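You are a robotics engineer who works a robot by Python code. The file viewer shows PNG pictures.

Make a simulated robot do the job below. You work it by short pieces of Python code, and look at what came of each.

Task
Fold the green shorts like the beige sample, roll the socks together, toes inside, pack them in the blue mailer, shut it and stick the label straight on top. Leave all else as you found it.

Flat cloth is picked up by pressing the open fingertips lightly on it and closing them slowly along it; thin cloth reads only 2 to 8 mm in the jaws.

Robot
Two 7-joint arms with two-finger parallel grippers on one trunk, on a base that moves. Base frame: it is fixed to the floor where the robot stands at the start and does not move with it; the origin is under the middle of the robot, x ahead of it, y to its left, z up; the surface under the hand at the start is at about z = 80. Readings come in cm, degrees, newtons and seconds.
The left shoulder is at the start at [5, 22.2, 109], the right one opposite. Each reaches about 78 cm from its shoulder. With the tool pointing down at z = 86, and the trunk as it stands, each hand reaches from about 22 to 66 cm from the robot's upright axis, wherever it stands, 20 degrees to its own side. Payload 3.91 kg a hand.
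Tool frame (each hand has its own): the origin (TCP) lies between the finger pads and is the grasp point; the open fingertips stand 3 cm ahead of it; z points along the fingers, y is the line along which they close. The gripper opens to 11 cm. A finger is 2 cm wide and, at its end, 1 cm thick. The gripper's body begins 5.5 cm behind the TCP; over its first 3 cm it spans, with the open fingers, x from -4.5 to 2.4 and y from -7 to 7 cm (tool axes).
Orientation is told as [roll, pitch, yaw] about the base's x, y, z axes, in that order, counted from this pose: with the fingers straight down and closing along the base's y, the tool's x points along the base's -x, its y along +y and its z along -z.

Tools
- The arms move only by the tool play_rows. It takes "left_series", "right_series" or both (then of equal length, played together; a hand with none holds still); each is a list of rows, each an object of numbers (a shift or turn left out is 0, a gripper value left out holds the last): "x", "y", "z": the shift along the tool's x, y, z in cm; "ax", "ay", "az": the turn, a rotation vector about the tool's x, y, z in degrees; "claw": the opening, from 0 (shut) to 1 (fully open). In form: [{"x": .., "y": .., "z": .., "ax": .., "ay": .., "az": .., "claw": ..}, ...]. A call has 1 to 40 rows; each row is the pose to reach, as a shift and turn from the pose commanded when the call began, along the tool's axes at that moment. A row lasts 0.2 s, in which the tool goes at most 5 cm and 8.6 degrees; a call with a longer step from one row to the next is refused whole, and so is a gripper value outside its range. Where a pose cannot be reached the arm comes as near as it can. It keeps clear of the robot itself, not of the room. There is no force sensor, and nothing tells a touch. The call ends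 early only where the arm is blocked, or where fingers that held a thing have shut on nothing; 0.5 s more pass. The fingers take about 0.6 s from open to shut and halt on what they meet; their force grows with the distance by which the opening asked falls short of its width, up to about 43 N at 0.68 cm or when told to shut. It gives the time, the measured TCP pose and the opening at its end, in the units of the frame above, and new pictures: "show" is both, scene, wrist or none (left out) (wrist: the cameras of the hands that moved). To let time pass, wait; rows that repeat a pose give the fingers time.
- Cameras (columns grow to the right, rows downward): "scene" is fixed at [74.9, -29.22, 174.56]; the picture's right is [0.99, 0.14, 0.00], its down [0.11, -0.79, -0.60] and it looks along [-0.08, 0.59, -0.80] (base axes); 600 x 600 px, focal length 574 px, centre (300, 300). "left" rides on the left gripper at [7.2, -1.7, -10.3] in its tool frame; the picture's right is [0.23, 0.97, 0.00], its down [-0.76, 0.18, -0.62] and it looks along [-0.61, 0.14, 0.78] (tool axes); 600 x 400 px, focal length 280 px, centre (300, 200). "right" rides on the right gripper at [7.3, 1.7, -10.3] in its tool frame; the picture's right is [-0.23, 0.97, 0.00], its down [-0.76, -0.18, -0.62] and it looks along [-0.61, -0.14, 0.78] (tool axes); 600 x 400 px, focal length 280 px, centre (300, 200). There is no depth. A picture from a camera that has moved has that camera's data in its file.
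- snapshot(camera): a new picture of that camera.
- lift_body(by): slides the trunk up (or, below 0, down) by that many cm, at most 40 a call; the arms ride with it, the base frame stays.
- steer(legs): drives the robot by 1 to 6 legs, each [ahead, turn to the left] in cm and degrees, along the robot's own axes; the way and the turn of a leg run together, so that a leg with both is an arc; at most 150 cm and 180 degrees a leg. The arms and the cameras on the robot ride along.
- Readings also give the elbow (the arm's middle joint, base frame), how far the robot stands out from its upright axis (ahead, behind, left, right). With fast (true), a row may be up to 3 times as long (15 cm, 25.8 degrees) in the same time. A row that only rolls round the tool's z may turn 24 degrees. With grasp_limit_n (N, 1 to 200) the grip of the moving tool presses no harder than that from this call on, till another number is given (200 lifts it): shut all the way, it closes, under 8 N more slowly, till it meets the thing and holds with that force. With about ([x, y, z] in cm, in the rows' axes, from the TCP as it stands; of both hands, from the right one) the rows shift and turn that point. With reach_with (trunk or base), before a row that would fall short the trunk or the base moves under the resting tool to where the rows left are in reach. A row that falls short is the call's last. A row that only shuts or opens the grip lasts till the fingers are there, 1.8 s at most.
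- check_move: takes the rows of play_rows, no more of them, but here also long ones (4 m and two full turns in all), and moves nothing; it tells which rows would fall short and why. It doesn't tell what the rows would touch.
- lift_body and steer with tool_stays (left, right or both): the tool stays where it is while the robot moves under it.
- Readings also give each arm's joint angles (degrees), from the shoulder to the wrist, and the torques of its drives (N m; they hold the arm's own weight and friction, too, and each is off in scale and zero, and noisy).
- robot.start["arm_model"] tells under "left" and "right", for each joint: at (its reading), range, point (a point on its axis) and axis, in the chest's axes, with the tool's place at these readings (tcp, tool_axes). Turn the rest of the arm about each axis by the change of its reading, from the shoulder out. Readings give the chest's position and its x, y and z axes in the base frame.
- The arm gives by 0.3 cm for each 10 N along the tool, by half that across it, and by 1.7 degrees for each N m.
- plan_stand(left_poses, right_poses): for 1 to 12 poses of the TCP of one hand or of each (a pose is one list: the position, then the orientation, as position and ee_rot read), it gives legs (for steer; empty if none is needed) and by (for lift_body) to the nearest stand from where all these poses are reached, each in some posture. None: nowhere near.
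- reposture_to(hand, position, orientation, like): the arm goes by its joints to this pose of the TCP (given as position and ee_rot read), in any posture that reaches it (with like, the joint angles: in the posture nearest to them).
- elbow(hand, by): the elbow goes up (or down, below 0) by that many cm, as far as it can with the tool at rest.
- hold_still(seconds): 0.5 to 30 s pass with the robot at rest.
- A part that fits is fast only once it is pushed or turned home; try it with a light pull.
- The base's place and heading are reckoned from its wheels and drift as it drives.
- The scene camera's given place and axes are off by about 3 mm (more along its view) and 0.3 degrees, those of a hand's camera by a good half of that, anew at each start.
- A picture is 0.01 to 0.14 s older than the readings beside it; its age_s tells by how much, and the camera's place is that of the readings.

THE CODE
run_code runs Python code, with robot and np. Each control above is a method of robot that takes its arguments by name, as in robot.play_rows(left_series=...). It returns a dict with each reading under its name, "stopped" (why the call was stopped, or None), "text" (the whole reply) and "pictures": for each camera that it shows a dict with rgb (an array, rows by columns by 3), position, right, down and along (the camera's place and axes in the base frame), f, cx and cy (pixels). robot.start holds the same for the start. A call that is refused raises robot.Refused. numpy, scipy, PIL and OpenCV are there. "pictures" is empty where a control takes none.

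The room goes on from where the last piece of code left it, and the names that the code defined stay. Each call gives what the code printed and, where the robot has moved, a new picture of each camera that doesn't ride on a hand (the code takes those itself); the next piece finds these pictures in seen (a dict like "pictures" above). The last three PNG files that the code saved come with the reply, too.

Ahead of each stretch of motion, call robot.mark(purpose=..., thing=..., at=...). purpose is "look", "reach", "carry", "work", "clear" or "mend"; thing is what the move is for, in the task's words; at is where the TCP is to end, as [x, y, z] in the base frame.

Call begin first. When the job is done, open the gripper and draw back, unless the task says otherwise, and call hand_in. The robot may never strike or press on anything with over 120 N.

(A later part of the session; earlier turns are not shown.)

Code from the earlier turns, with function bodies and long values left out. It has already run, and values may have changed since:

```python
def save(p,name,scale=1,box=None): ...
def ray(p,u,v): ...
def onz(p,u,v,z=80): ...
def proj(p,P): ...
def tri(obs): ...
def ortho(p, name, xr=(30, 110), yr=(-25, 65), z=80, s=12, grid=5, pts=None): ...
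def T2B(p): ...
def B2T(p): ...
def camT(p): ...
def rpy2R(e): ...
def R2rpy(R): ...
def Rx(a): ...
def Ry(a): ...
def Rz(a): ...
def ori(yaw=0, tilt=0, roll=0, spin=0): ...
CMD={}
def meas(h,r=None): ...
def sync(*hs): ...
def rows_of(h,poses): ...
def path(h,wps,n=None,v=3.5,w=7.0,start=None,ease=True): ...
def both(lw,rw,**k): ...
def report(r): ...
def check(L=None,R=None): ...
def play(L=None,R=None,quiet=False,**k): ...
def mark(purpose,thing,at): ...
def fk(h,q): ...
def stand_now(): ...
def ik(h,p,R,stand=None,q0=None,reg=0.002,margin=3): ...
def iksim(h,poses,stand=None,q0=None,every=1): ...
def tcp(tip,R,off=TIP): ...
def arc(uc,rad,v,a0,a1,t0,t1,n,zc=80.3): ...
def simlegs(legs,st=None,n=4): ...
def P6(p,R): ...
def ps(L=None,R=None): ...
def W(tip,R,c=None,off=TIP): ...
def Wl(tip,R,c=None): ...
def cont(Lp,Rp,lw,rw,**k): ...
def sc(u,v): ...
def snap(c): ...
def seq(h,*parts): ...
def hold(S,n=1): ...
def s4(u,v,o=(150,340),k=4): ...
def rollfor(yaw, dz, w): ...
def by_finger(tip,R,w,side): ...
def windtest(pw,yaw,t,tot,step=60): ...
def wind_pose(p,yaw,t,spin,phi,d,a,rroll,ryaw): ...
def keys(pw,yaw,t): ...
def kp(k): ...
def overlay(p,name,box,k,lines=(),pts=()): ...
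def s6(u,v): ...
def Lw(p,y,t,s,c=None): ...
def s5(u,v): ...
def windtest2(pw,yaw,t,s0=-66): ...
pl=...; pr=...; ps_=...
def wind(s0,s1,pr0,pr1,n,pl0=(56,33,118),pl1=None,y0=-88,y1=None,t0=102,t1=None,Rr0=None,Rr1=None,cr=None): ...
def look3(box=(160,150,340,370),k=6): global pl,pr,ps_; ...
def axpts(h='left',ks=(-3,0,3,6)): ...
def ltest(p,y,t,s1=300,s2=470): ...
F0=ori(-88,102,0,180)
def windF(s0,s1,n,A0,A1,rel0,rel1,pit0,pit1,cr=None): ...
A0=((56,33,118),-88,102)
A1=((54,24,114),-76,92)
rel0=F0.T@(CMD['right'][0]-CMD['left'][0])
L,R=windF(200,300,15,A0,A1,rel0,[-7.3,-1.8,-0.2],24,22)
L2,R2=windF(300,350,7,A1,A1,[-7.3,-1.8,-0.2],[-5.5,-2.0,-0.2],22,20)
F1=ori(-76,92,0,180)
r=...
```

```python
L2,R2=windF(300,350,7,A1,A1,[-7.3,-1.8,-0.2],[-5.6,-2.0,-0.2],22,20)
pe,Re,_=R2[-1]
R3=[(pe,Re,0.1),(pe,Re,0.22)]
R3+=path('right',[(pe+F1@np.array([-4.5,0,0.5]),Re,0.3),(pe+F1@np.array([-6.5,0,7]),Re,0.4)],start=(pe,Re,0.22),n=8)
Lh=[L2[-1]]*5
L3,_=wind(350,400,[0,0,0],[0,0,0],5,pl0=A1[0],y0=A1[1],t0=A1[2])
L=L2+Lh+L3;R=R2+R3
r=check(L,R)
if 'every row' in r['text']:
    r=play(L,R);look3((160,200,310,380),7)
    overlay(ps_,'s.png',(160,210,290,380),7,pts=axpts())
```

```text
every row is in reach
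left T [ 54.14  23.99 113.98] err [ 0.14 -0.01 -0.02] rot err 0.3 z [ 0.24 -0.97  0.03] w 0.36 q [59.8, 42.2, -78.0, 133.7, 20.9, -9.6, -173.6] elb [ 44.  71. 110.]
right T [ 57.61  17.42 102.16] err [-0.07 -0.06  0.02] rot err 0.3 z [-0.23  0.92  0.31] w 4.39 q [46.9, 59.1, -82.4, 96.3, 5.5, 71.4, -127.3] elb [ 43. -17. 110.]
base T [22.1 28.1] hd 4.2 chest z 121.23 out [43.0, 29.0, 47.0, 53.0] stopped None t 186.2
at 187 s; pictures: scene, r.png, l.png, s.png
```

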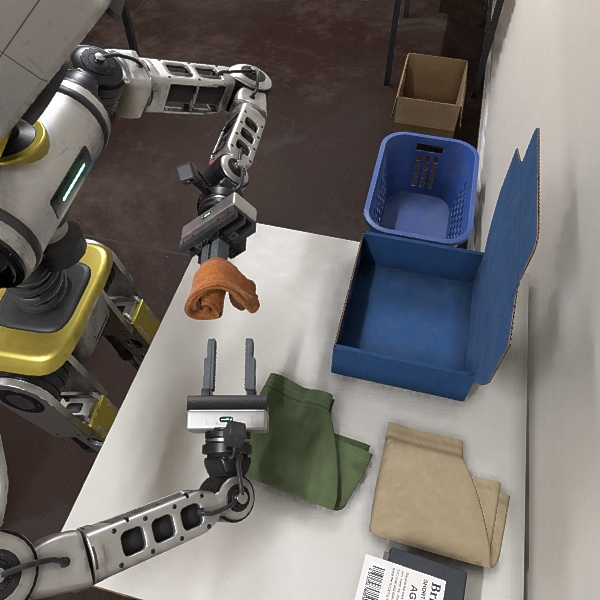

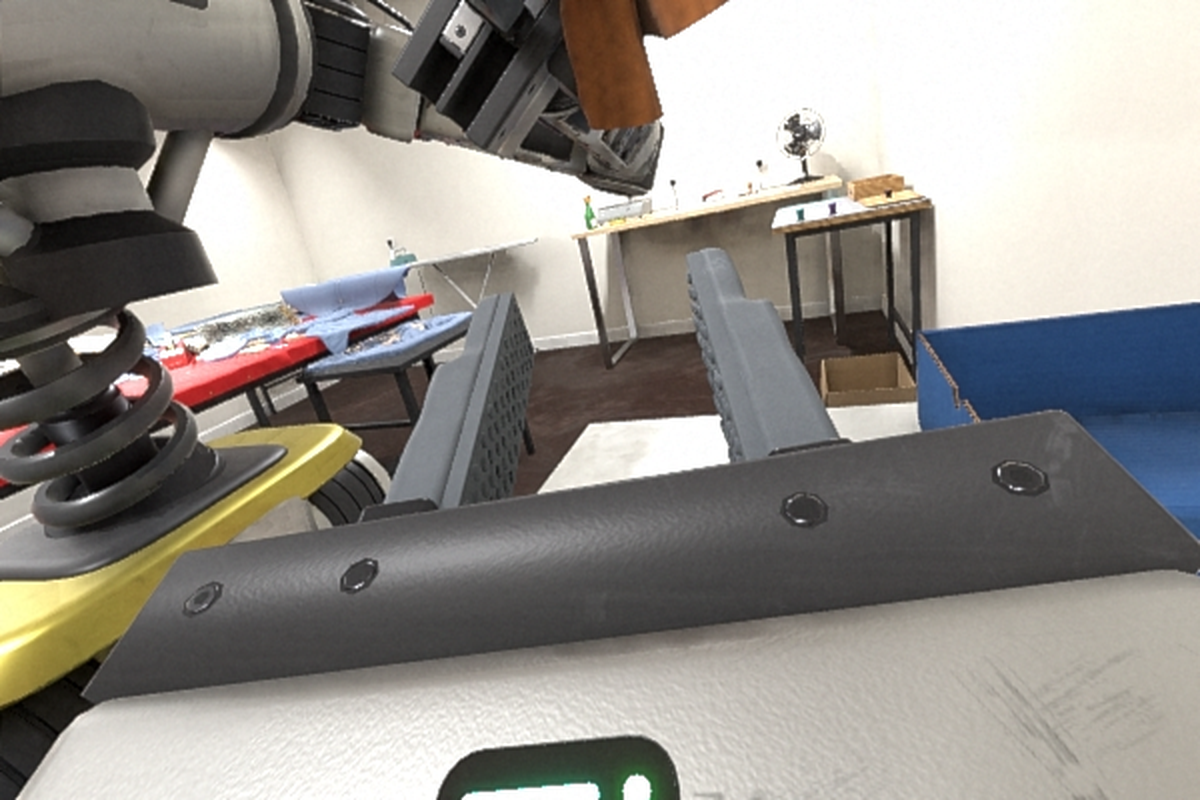

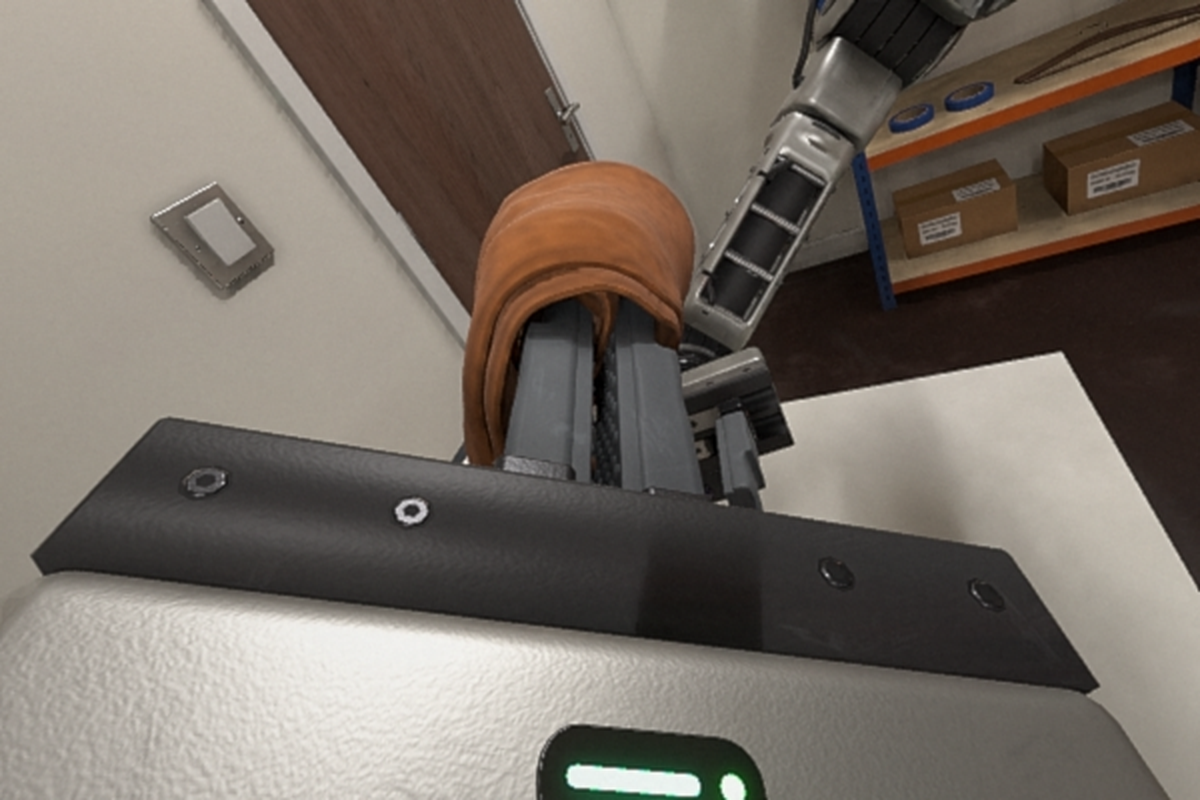

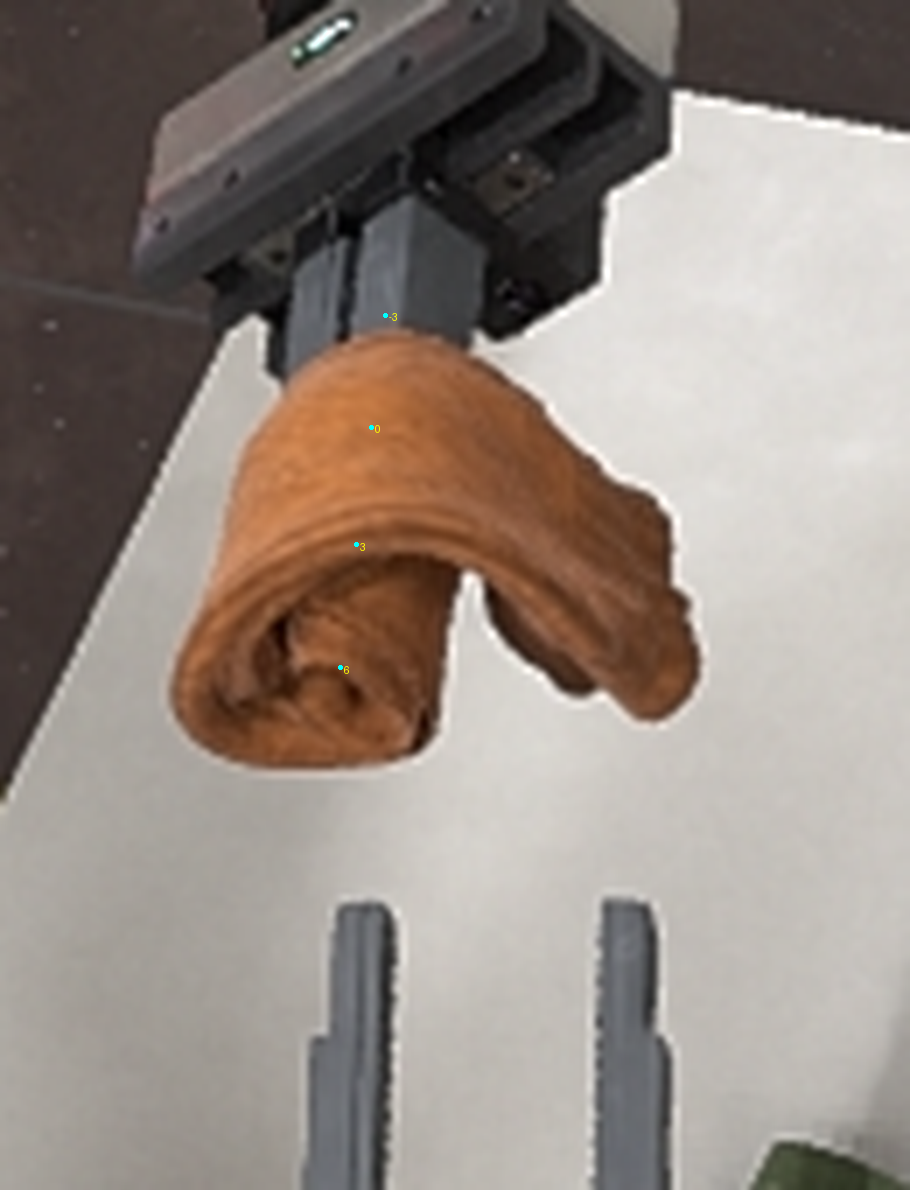

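```python
pL,RL=meas('left');F1=ori(-76,92,0,180)
for nm,a,b in [('inner',(242.9,309),(315,63)),('inner2',(242.9,309),(297,63)),('outer',(253.6,312.6),(340,17)),('outer2',(257,311),(360,2))]:
    X,e=tri([(ps_,*a),(pr,*b)]);print(nm,np.round(X,1),e,'axis frame',np.round(F1.T@(X-pL),1))
circ=lambda z,r,c=(0,0):[pL+F1@np.array([c[0]+r*np.cos(a),c[1]+r*np.sin(a),z]) for a in np.linspace(0,2*np.pi,40)]
overlay(ps_,'s.png',(160,230,290,350),8,lines=[circ(6.5,2.5),circ(4.5,2.5),circ(0,2.5)],pts=axpts())
overlay(pl,'l.png',(180,40,420,280),4,lines=[circ(6.5,2.5),circ(3,2.5),circ(0,2.5)])
save(pr,'r.png',5,(230,0,420,130))
```

```text
inner [ 58.   23.2 107.5] [0.11, 0.11] axis frame [-6.5 -3.6  1.5]
inner2 [ 57.6  22.9 107.7] [0.61, 0.61] axis frame [-6.3 -3.1  1.7]
outer [ 60.   21.9 109. ] [0.2, 0.2] axis frame [-5.1 -5.2  3.3]
outer2 [ 60.8  22.  109.4] [0.05, 0.05] axis frame [-4.7 -6.   3.4]
at 187 s; pictures: s.png, l.png, r.png
```

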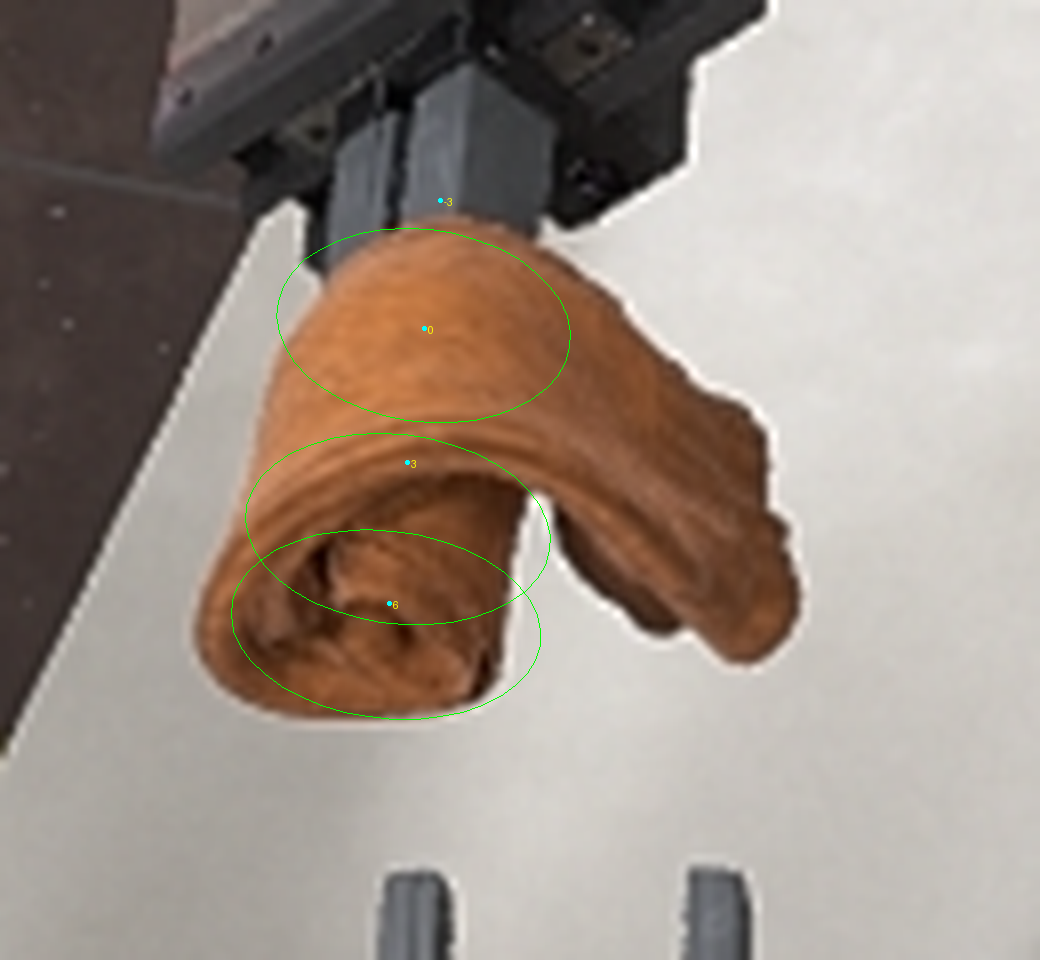

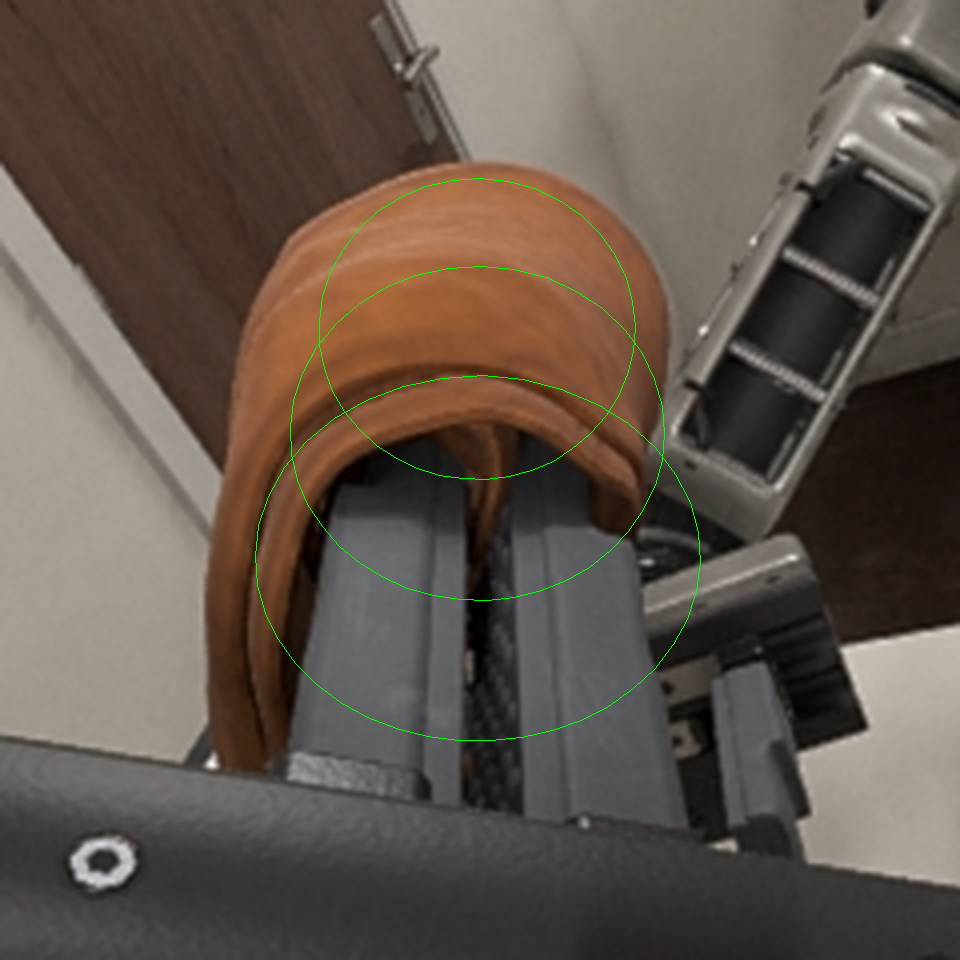

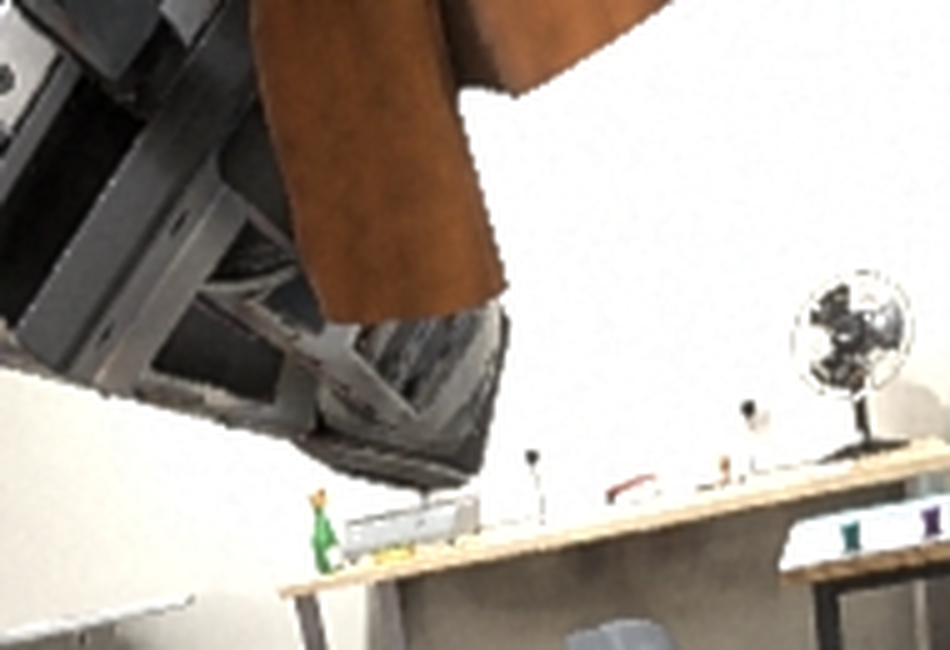

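```python
def relpose(F,p,rel,pit,c=None,sp=0):
    pit=np.radians(pit);Rrel=np.array([[np.cos(pit),0,np.sin(pit)],[0,-1,0],[np.sin(pit),0,-np.cos(pit)]])
    return (np.array(p,float)+F@np.array(rel,float),F@Rz(sp)@Rrel,c)
P1=A1[0]
R=seq('right',([relpose(F1,P1,[-6,-1.5,11.5],10,0.9),relpose(F1,P1,[0,-1.1,10],0,1.0),relpose(F1,P1,[0,-1.1,3.4],0,1.0)],dict(n=11)),([relpose(F1,P1,[0,0.1,3.4],0,5.7/11)],dict(n=5)))
L=[Lw(P1,-76,92,400)]*len(R)
L4,_=wind(400,530,[0,0,0],[0,0,0],14,pl0=A1[0],y0=A1[1],t0=A1[2])
r=check(L+L4,R+[R[-1]]*14)
if 'every row' in r['text']:
    mark('work','socks',R[-1][0])
    r=play(None,R);look3((160,200,310,380),7)
```

```text
left hand would fall short: row 29, 30 (row 29: joint 3, 7 at its end (1 is at the shoulder); short by 0.1 cm and 7.0 degrees; another posture of the arm reaches the last pose; with reach_with the robot looks for a place from which the rows are in reach)
at 187 s; pictures: scene
```

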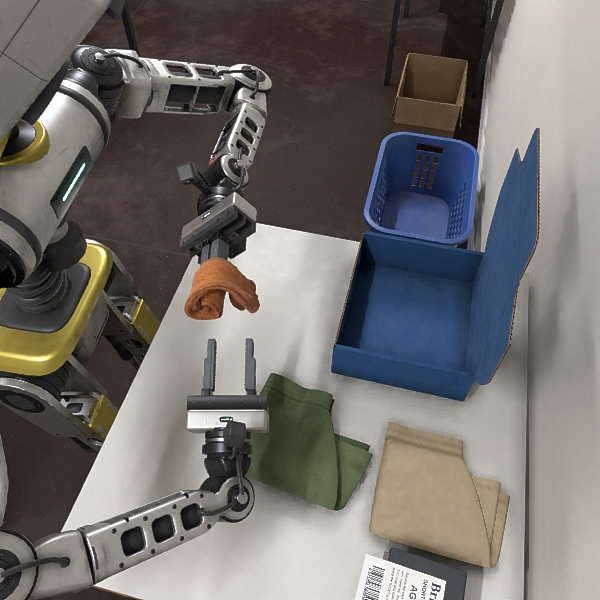

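```python
def iron(s0,s1,sp0,sp1,n,w=5.7,z0=3.4,z1=3.4):
    s=np.arange(1,n+1)/n;a=0.2;vm=1/(1-a)
    s=np.where(s<a,vm*s*s/(2*a),np.where(s>1-a,1-vm*(1-s)**2/(2*a),vm*(s-a/2)))
    return [Lw(P1,-76,92,s0+(s1-s0)*k) for k in s],[relpose(F1,P1,[0,0.1,z0+(z1-z0)*k],0,None,sp0+(sp1-sp0)*k) for k in s]
for s1,sp in [(400,-120),(440,-90),(460,-60),(480,-45)]:
    L4,R4=iron(400,s1,0,sp,14)
    r=robot.check_move(left_series=rows_of('left',L+L4),right_series=rows_of('right',R+R4));print(s1,sp,r['text'][:200])
q=iksim('right',R[::4]+iron(400,400,0,-120,6)[1])
```

```text
400 -120 every row is in reach
440 -90 every row is in reach
460 -60 every row is in reach
480 -45 every row is in reach
right 0 [ 57.8  16.9 102.5] [  48   60  -82   97    5   72 -126] 0.0 0.0 elb [ 43. -18. 110.] wr [62. -1. 97.]
right 1 [ 58.2  13.1 109.9] [  59   73  -79  106   -1   68 -109] 0.0 0.0 elb [ 40. -21. 116.] wr [ 63.  -5. 108.]
right 2 [ 56.5  18.3 114.3] [ 68  72 -78 118  -9  54 -94] 0.0 0.0 elb [ 41. -21. 118.] wr [ 61.  -0. 115.]
right 3 [ 55.5  20.9 114.1] [ 68  70 -79 121 -10  49 -93] 0.0 0.0 elb [ 42. -20. 117.] wr [ 60.   2. 115.]
right 4 [ 54.7  20.7 114.1] [ 70  71 -81 123  -9  48 -84] 0.0 0.0 elb [ 42. -20. 118.] wr [ 59.   2. 115.]
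right 5 [ 54.7  20.7 114.1] [ 74  71 -85 123  -7  48 -61] 0.0 0.0 elb [ 42. -20. 118.] wr [ 59.   2. 115.]
right 6 [ 54.7  20.7 114.1] [ 78  71 -90 123  -5  48 -38] 0.0 0.0 elb [ 42. -20. 119.] wr [ 59.   2. 115.]
right 7 [ 54.7  20.7 114.1] [ 82  71 -94 123  -4  48 -15] 0.0 0.0 elb [ 42. -20. 119.] wr [ 59.   2. 115.]
right 8 [ 54.7  20.7 114.1] [ 86  71 -99 123  -2  48   8] 0.0 0.0 elb [ 42. -20. 120.] wr [ 59.   2. 115.]
right 9 [ 54.7  20.7 114.1] [  88   71 -101  123   -1   48   17] 0.0 0.0 elb [ 42. -20. 120.] wr [ 59.   2. 115.]
at 187 s; pictures: scene
```

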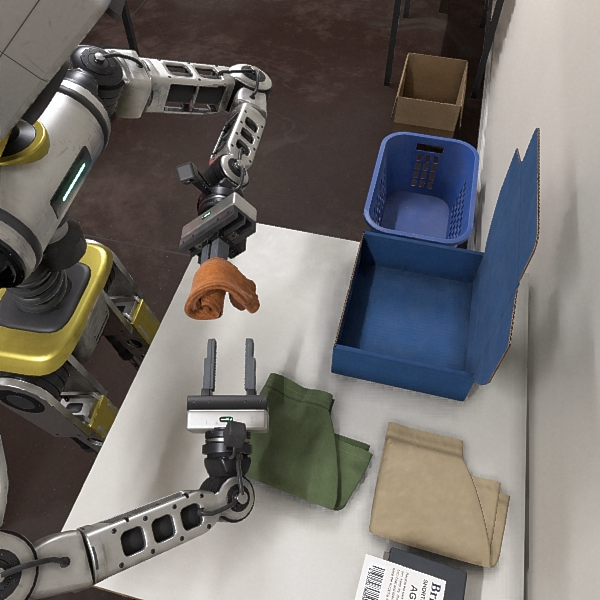

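```python
mark('work','socks',R[-1][0])
r=play(None,R);look3((160,200,310,380),7)
```

```text
left T [ 54.08  23.96 113.99] err [ 0.08 -0.04 -0.01] rot err 0.4 z [ 0.24 -0.97  0.03] w 0.36 q [59.9, 42.2, -78.0, 133.8, 21.1, -9.7, -173.5] elb [ 44.  71. 110.]
right T [ 54.64  20.65 114.12] err [-0.08 -0.02  0.  ] rot err 0.2 z [-0.24  0.97 -0.04] w 5.71 q [69.9, 71.3, -80.7, 123.1, -9.3, 48.0, -94.6] elb [ 42. -20. 118.]
base T [22.1 28.1] hd 4.2 chest z 121.16 out [39.0, 29.0, 47.0, 56.0] stopped None t 190.5
at 191 s; pictures: scene, s.png, r.png, l.png
```

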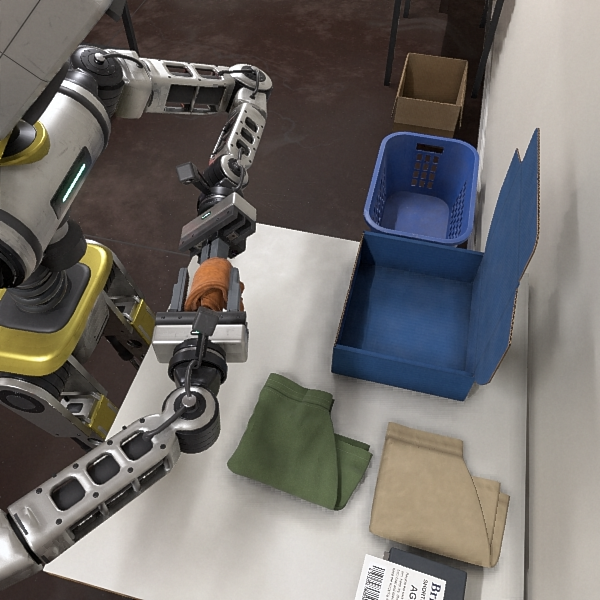

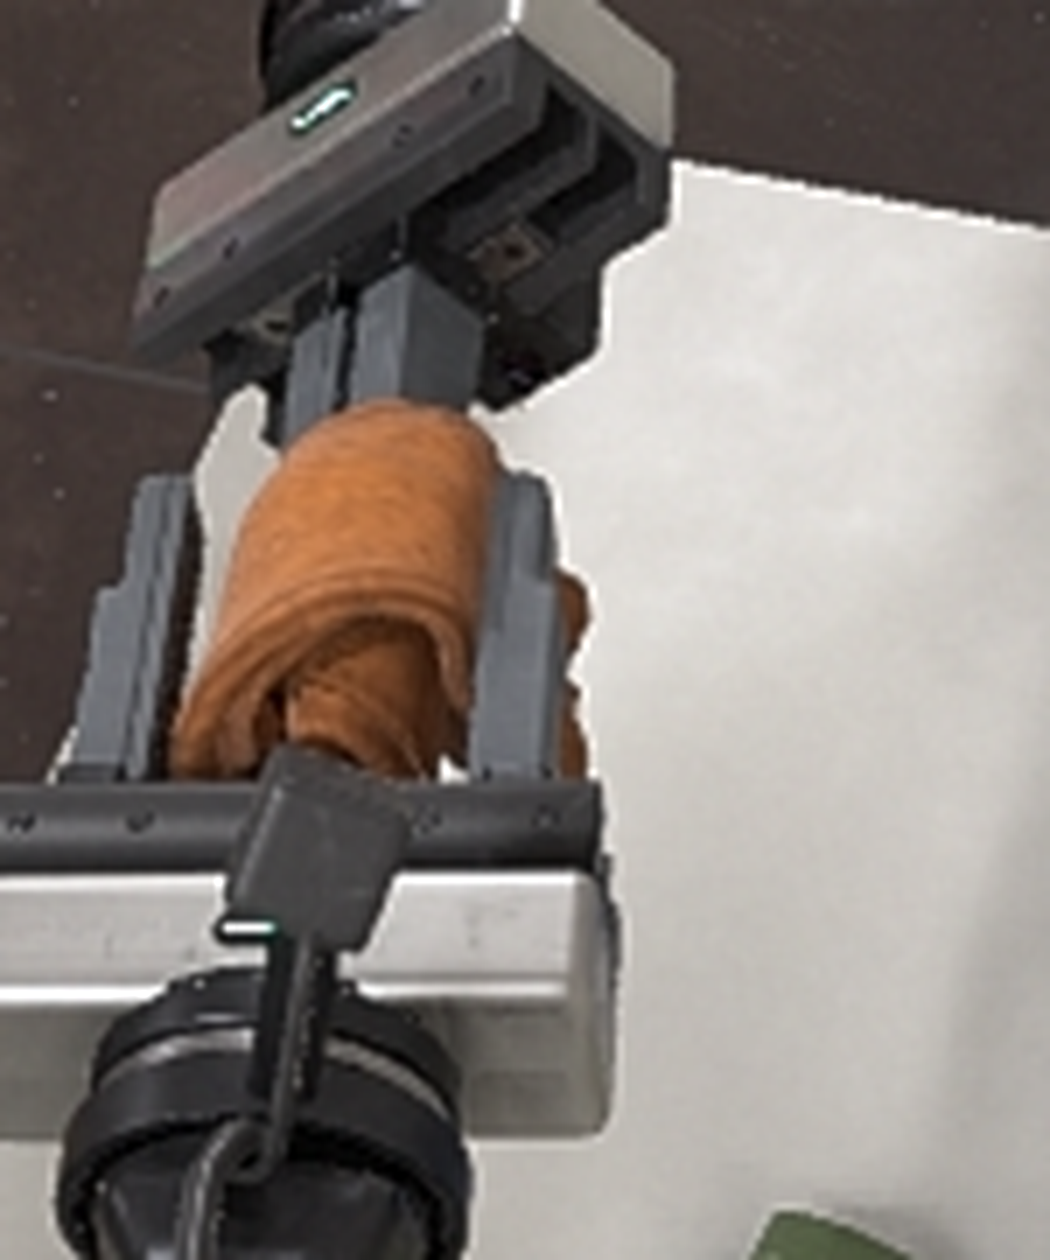

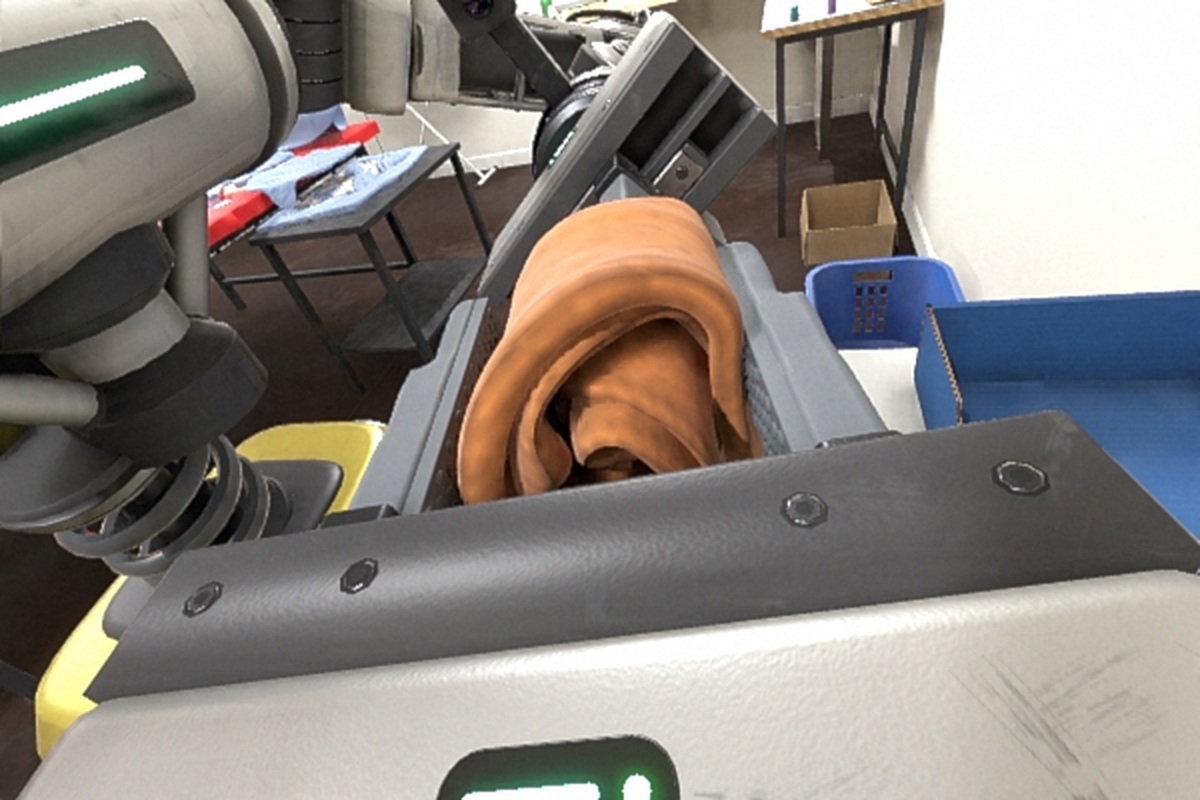

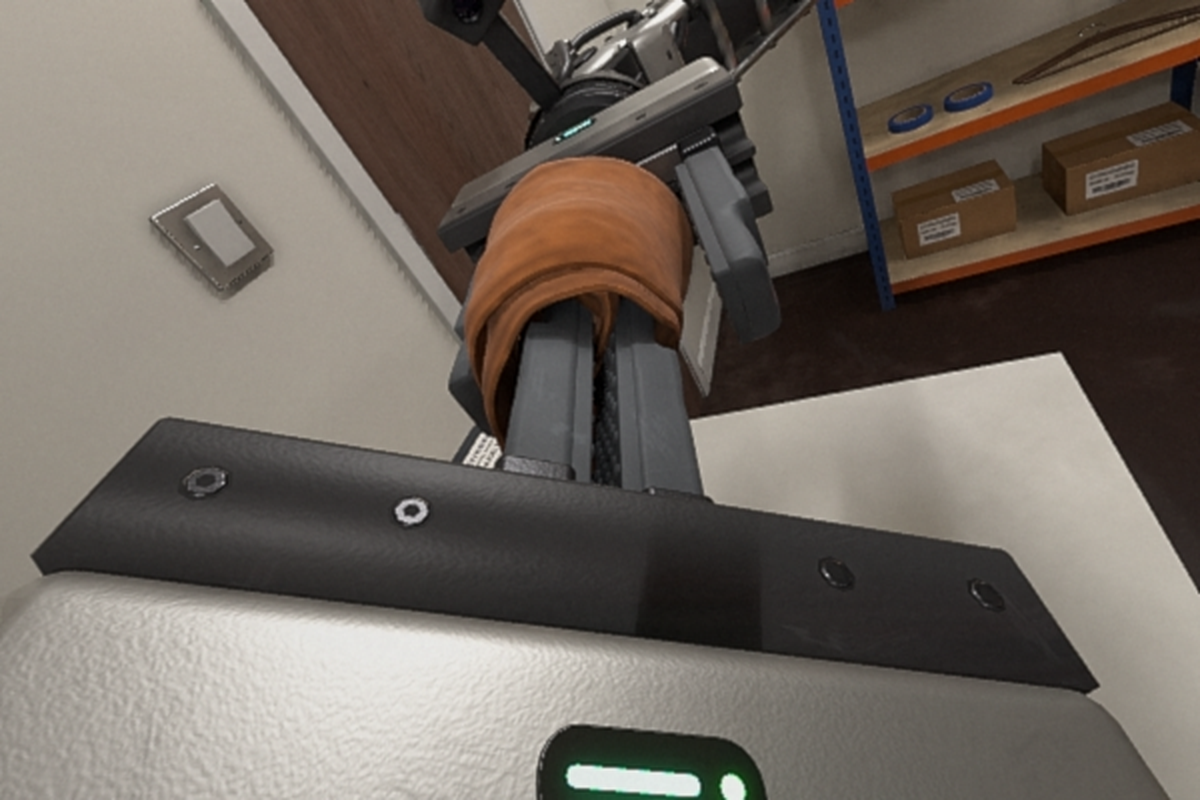

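```python
L4,R4=iron(400,420,0,-90,14)
R4=[(p,Rm,(5.7-0.7*min(1,(i+1)/3))/11) for i,(p,Rm,_) in enumerate(R4)]
r=check(L4,R4)
if 'every row' in r['text']:
    r=play(L4,R4);look3((160,200,310,380),7)
```

```text
every row is in reach
left T [ 54.12  24.   113.97] err [ 0.12 -0.   -0.03] rot err 0.4 z [ 0.24 -0.97  0.04] w 0.36 q [67.4, 43.1, -85.9, 133.9, -13.8, -9.5, -156.0] elb [ 45.  71. 112.]
right T [ 54.64  20.64 114.13] err [-0.08 -0.03  0.01] rot err 0.5 z [-0.25  0.97 -0.04] w 4.94 q [84.4, 71.3, -97.1, 122.9, -2.6, 47.9, -11.1] elb [ 42. -20. 120.]
base T [22.1 28.1] hd 4.2 chest z 121.17 out [44.0, 29.0, 47.0, 56.0] stopped None t 194.2
at 195 s; pictures: scene, s.png, r.png, l.png
```

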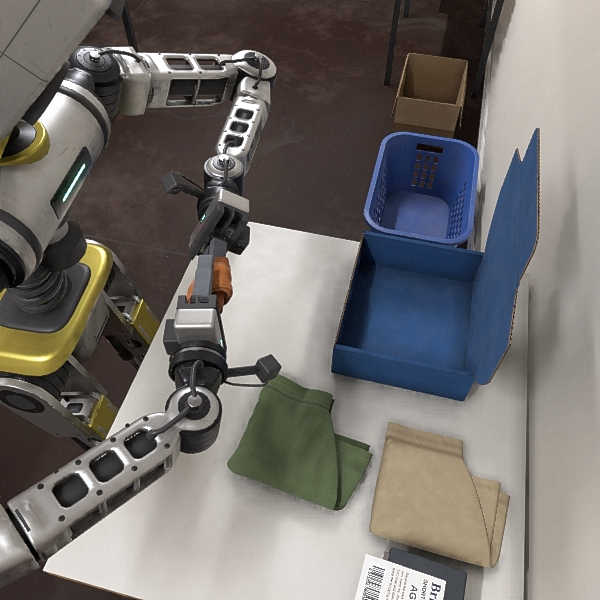

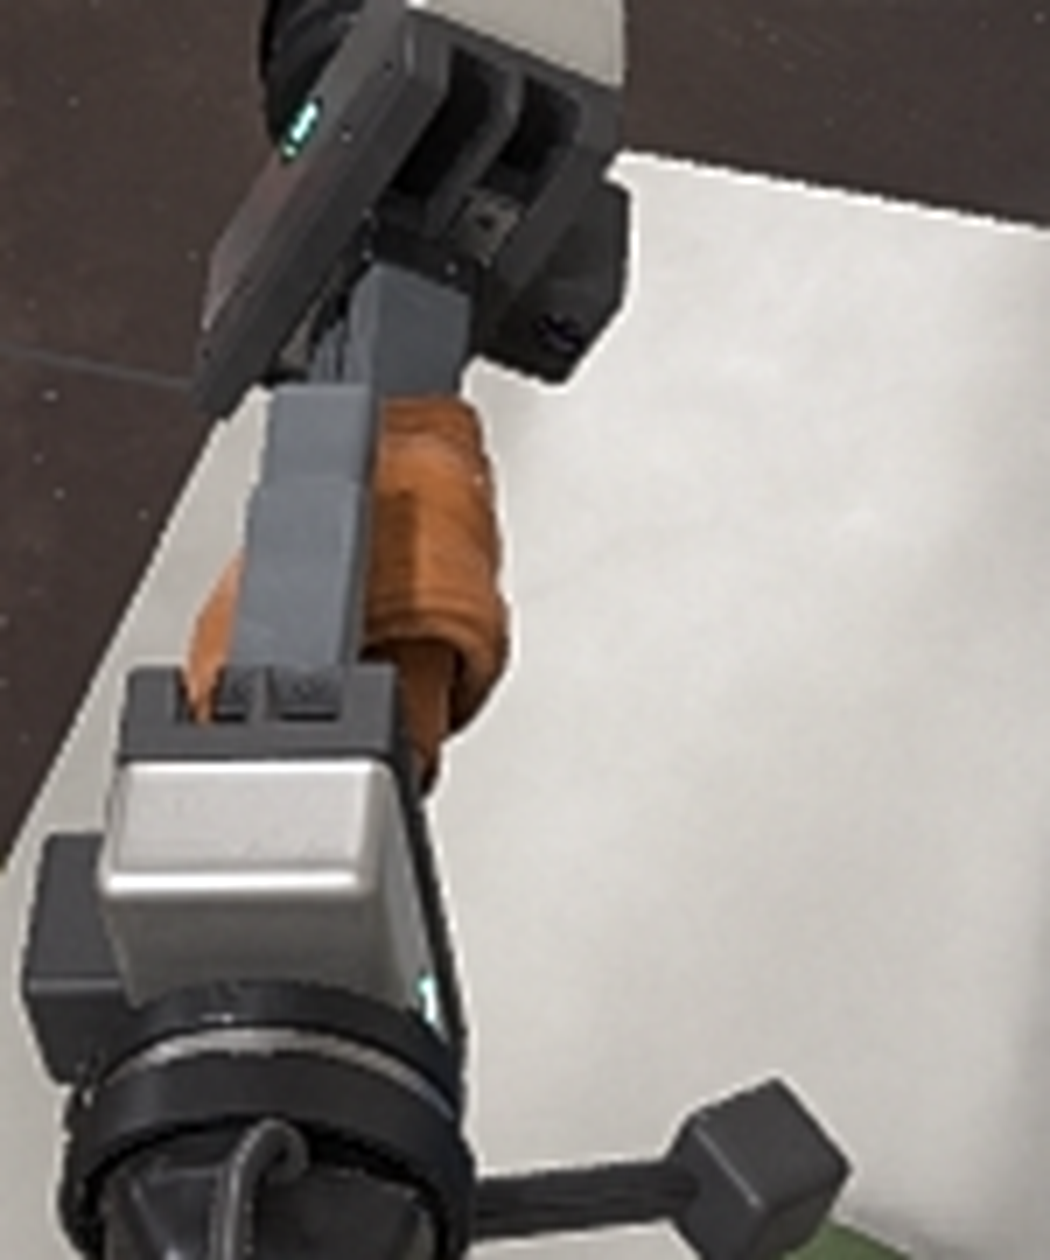

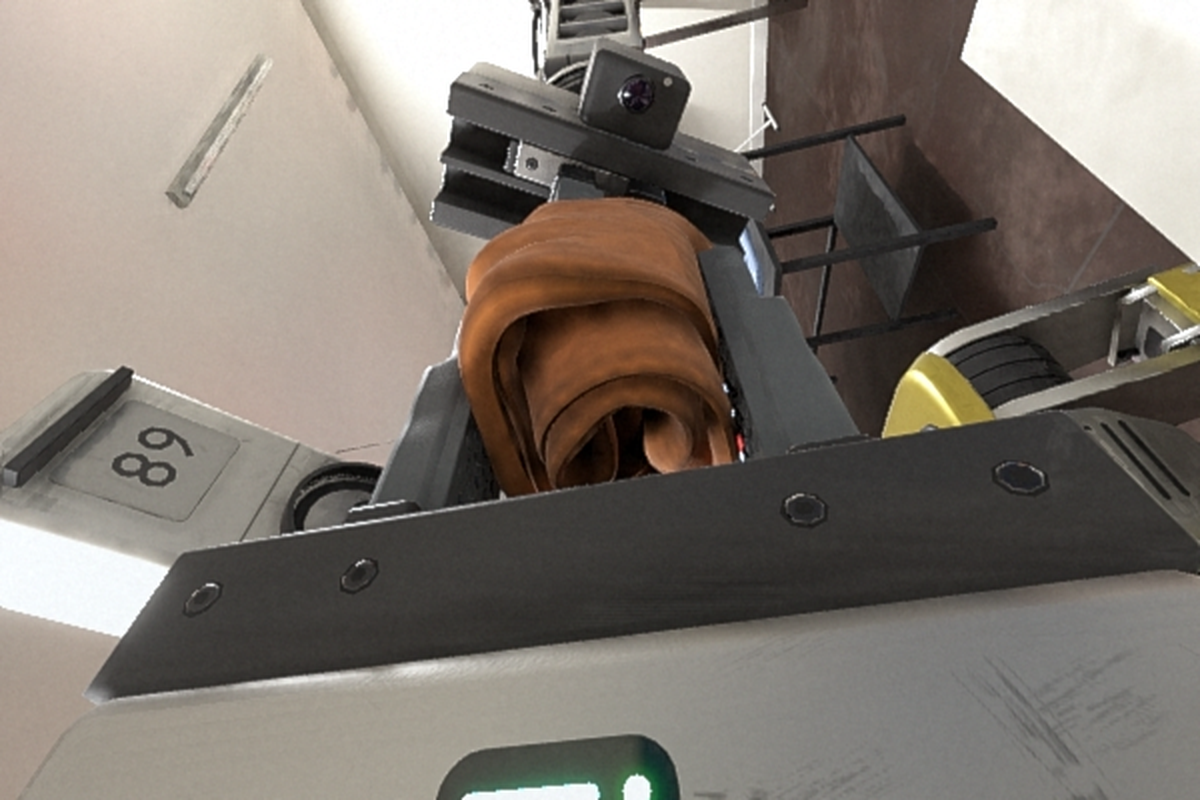

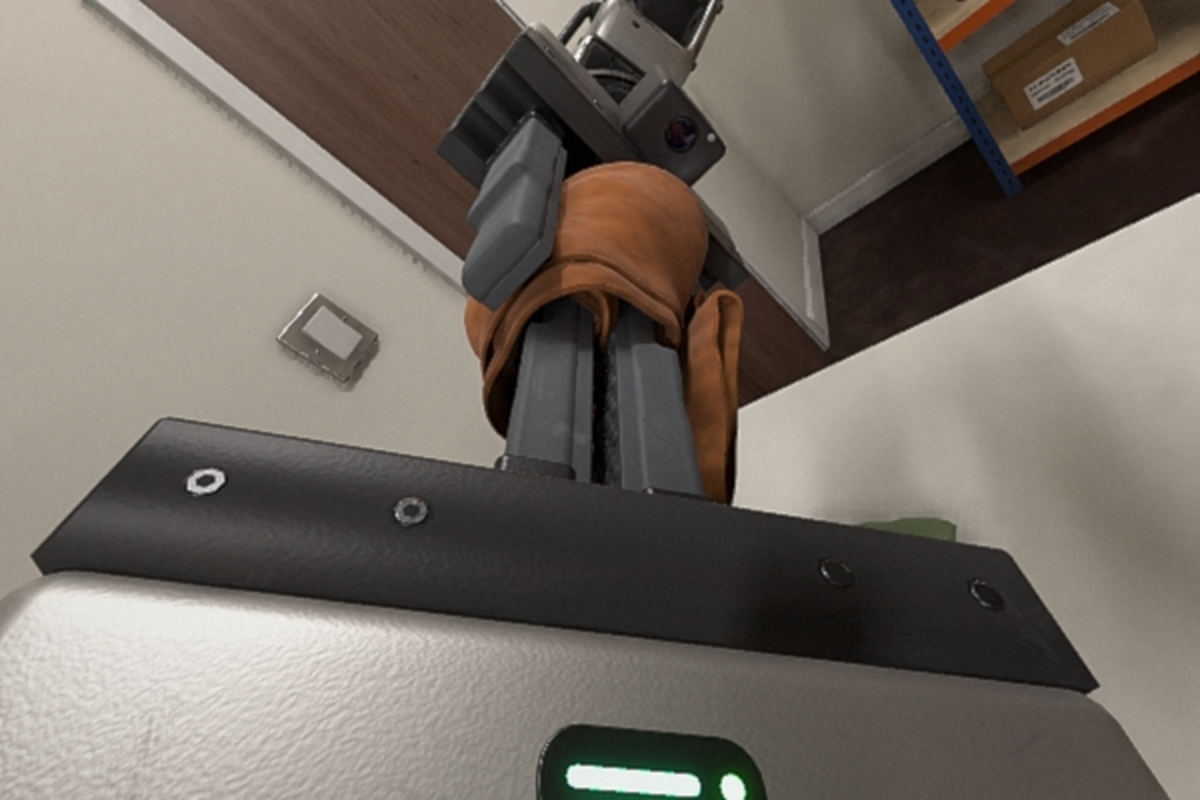

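```python
def cage(sp,z,off,w):
    d=Rz(sp)@np.array([0,off,0]);return relpose(F1,P1,[d[0],0.1+d[1],z],0,w/11,sp)
Ra=seq('right',([cage(-100,4.0,0.35,5.2),cage(-118,5.5,0.4,5.2)],dict(n=6)))
La=[Lw(P1,-76,92,420)]*len(Ra)
P2=np.array([55,24.5,108.]);F2=ori(-74,90,0,180)
Rdown=ori(-74,0,0)
c2=P2+F2[:,2]*4.7
rw=[cage(-110,7.5,0,8.5),cage(-85,11,0,9.5),(P1+F1@np.array([2.5,0,10.5]),relpose(F1,P1,[0,0,0],-40,None,-35)[1],0.9),(c2+np.array([0,0,9.0]),Rdown,0.9)]
Rb=path('right',rw,start=(Ra[-1][0],Ra[-1][1],5.2/11),w=8)
n=len(Rb);k0=7
Lb=[La[-1]]*k0+path('left',[Lw(P2,-74,90,440)],n=n-k0,start=La[-1])
print(len(Ra),n)
r=check(La+Lb,Ra+Rb)
q=iksim('right',(Ra+Rb)[::4]+[Rb[-1]])
for (p,Rm,c),(pl_,Rl_,_) in list(zip(Rb,Lb))[::2]:
    Fk=ori(-75,91,0,180);print(np.round(Fk.T@(p+Rm[:,2]*3-pl_),1),np.round(Fk.T@Rm[:,2],2),round(c*11,1))
```

```text
6 25
every row is in reach
right 0 [ 54.8  20.6 114.2] [ 85  71 -98 123  -2  48  -9] 0.0 0.0 elb [ 42. -20. 120.] wr [ 59.   2. 115.]
right 1 [ 55.3  18.9 114.5] [  89   73 -101  121   -1   52   14] 0.0 0.0 elb [ 41. -21. 121.] wr [ 60.   1. 115.]
right 2 [ 55.7  16.9 114.3] [  88   76 -101  119   -2   56    9] 0.0 0.0 elb [ 40. -21. 121.] wr [ 60.  -2. 115.]
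right 3 [ 56.6  13.3 114.4] [ 87  79 -98 114  -4  65 -16] 0.0 0.0 elb [ 39. -22. 120.] wr [ 62.  -5. 115.]
right 4 [ 56.5  13.5 115.7] [ 93  70 -94 107 -16  79 -26] 0.0 0.0 elb [ 43. -20. 122.] wr [ 66.  -2. 121.]
right 5 [ 56.5  13.9 116.9] [100  62 -90 105 -28  88 -37] 0.0 0.0 elb [ 46. -18. 124.] wr [ 67.   2. 128.]
right 6 [ 56.4  16.3 117. ] [111  52 -91 112 -47  91 -30] 0.0 0.0 elb [ 49. -14. 128.] wr [ 62.  10. 134.]
right 7 [ 56.3  19.5 117. ] [119  39 -92 116 -60  93 -23] 0.0 0.0 elb [ 51.  -9. 133.] wr [ 57.  19. 136.]
right 8 [ 56.3  20.  117. ] [120  37 -93 117 -62  93 -22] 0.0 0.0 elb [ 52.  -8. 134.] wr [ 56.  20. 136.]
[ 0.4 -0.   2.7] [-0.02 -0.02 -1.  ] 5.5
[0.1 0.2 4.3] [-0.02 -0.02 -1.  ] 8.1
[0.1 0.2 6.7] [-0.02 -0.02 -1.  ] 9.0
[0.1 0.3 8. ] [-0.03  0.   -1.  ] 9.5
[0.5 0.8 8. ] [-0.14  0.14 -0.98] 9.6
[1.7 1.2 8.1] [-0.26  0.25 -0.93] 9.7
[2.9 1.5 8.2] [-0.41  0.33 -0.85] 9.8
[3.6 1.7 8.3] [-0.55  0.35 -0.75] 9.9
[3.9 1.6 8.1] [-0.75  0.31 -0.59] 9.9
[4.4 1.1 7.2] [-0.89  0.22 -0.39] 9.9
[5.  0.5 6. ] [-0.98  0.11 -0.19] 9.9
[5.7 0.1 5.1] [-1.    0.03 -0.06] 9.9
[ 5.9 -0.1  4.8] [-1.   -0.   -0.02] 9.9
at 195 s; pictures: scene
```

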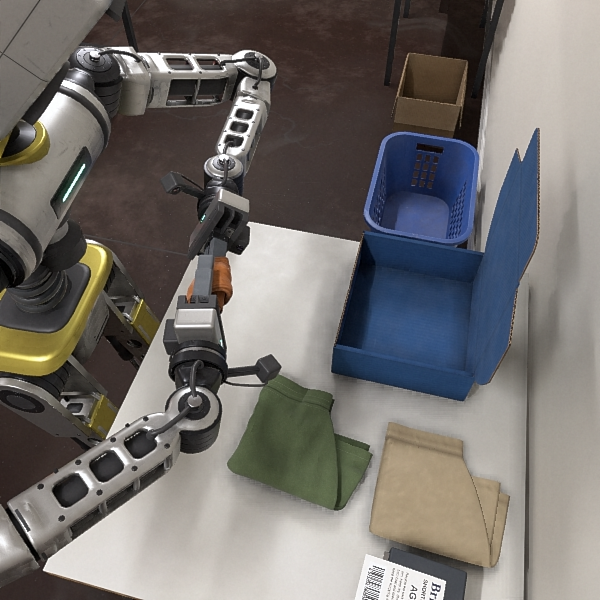

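```python
mark('work','socks',Ra[-1][0]);r=play(None,Ra,quiet=True)
pa=snap('left');save(pa,'l0.png',3,(180,40,420,280))
mark('reach','sock roll',c2+np.array([0,0,1.0]))
r=play(Lb,Rb);look3((160,200,330,400),6)
```

```text
left T [ 55.15  24.46 107.99] err [ 0.15 -0.04 -0.01] rot err 0.3 z [ 0.28 -0.96  0.  ] w 0.36 q [62.9, 43.2, -92.0, 128.9, -49.5, -9.2, -148.2] elb [ 44.  71. 111.]
right T [ 56.21  19.96 117.1 ] err [-0.08 -0.03  0.1 ] rot err 0.2 z [ 0.  0. -1.] w 9.89 q [119.3, 37.1, -91.7, 116.7, -62.0, 93.7, -21.7] elb [ 52.  -8. 133.]
base T [22.1 28.1] hd 4.2 chest z 121.14 out [40.0, 29.0, 47.0, 44.0] stopped None t 202.3
at 203 s; pictures: scene, s.png, r.png, l.png
```

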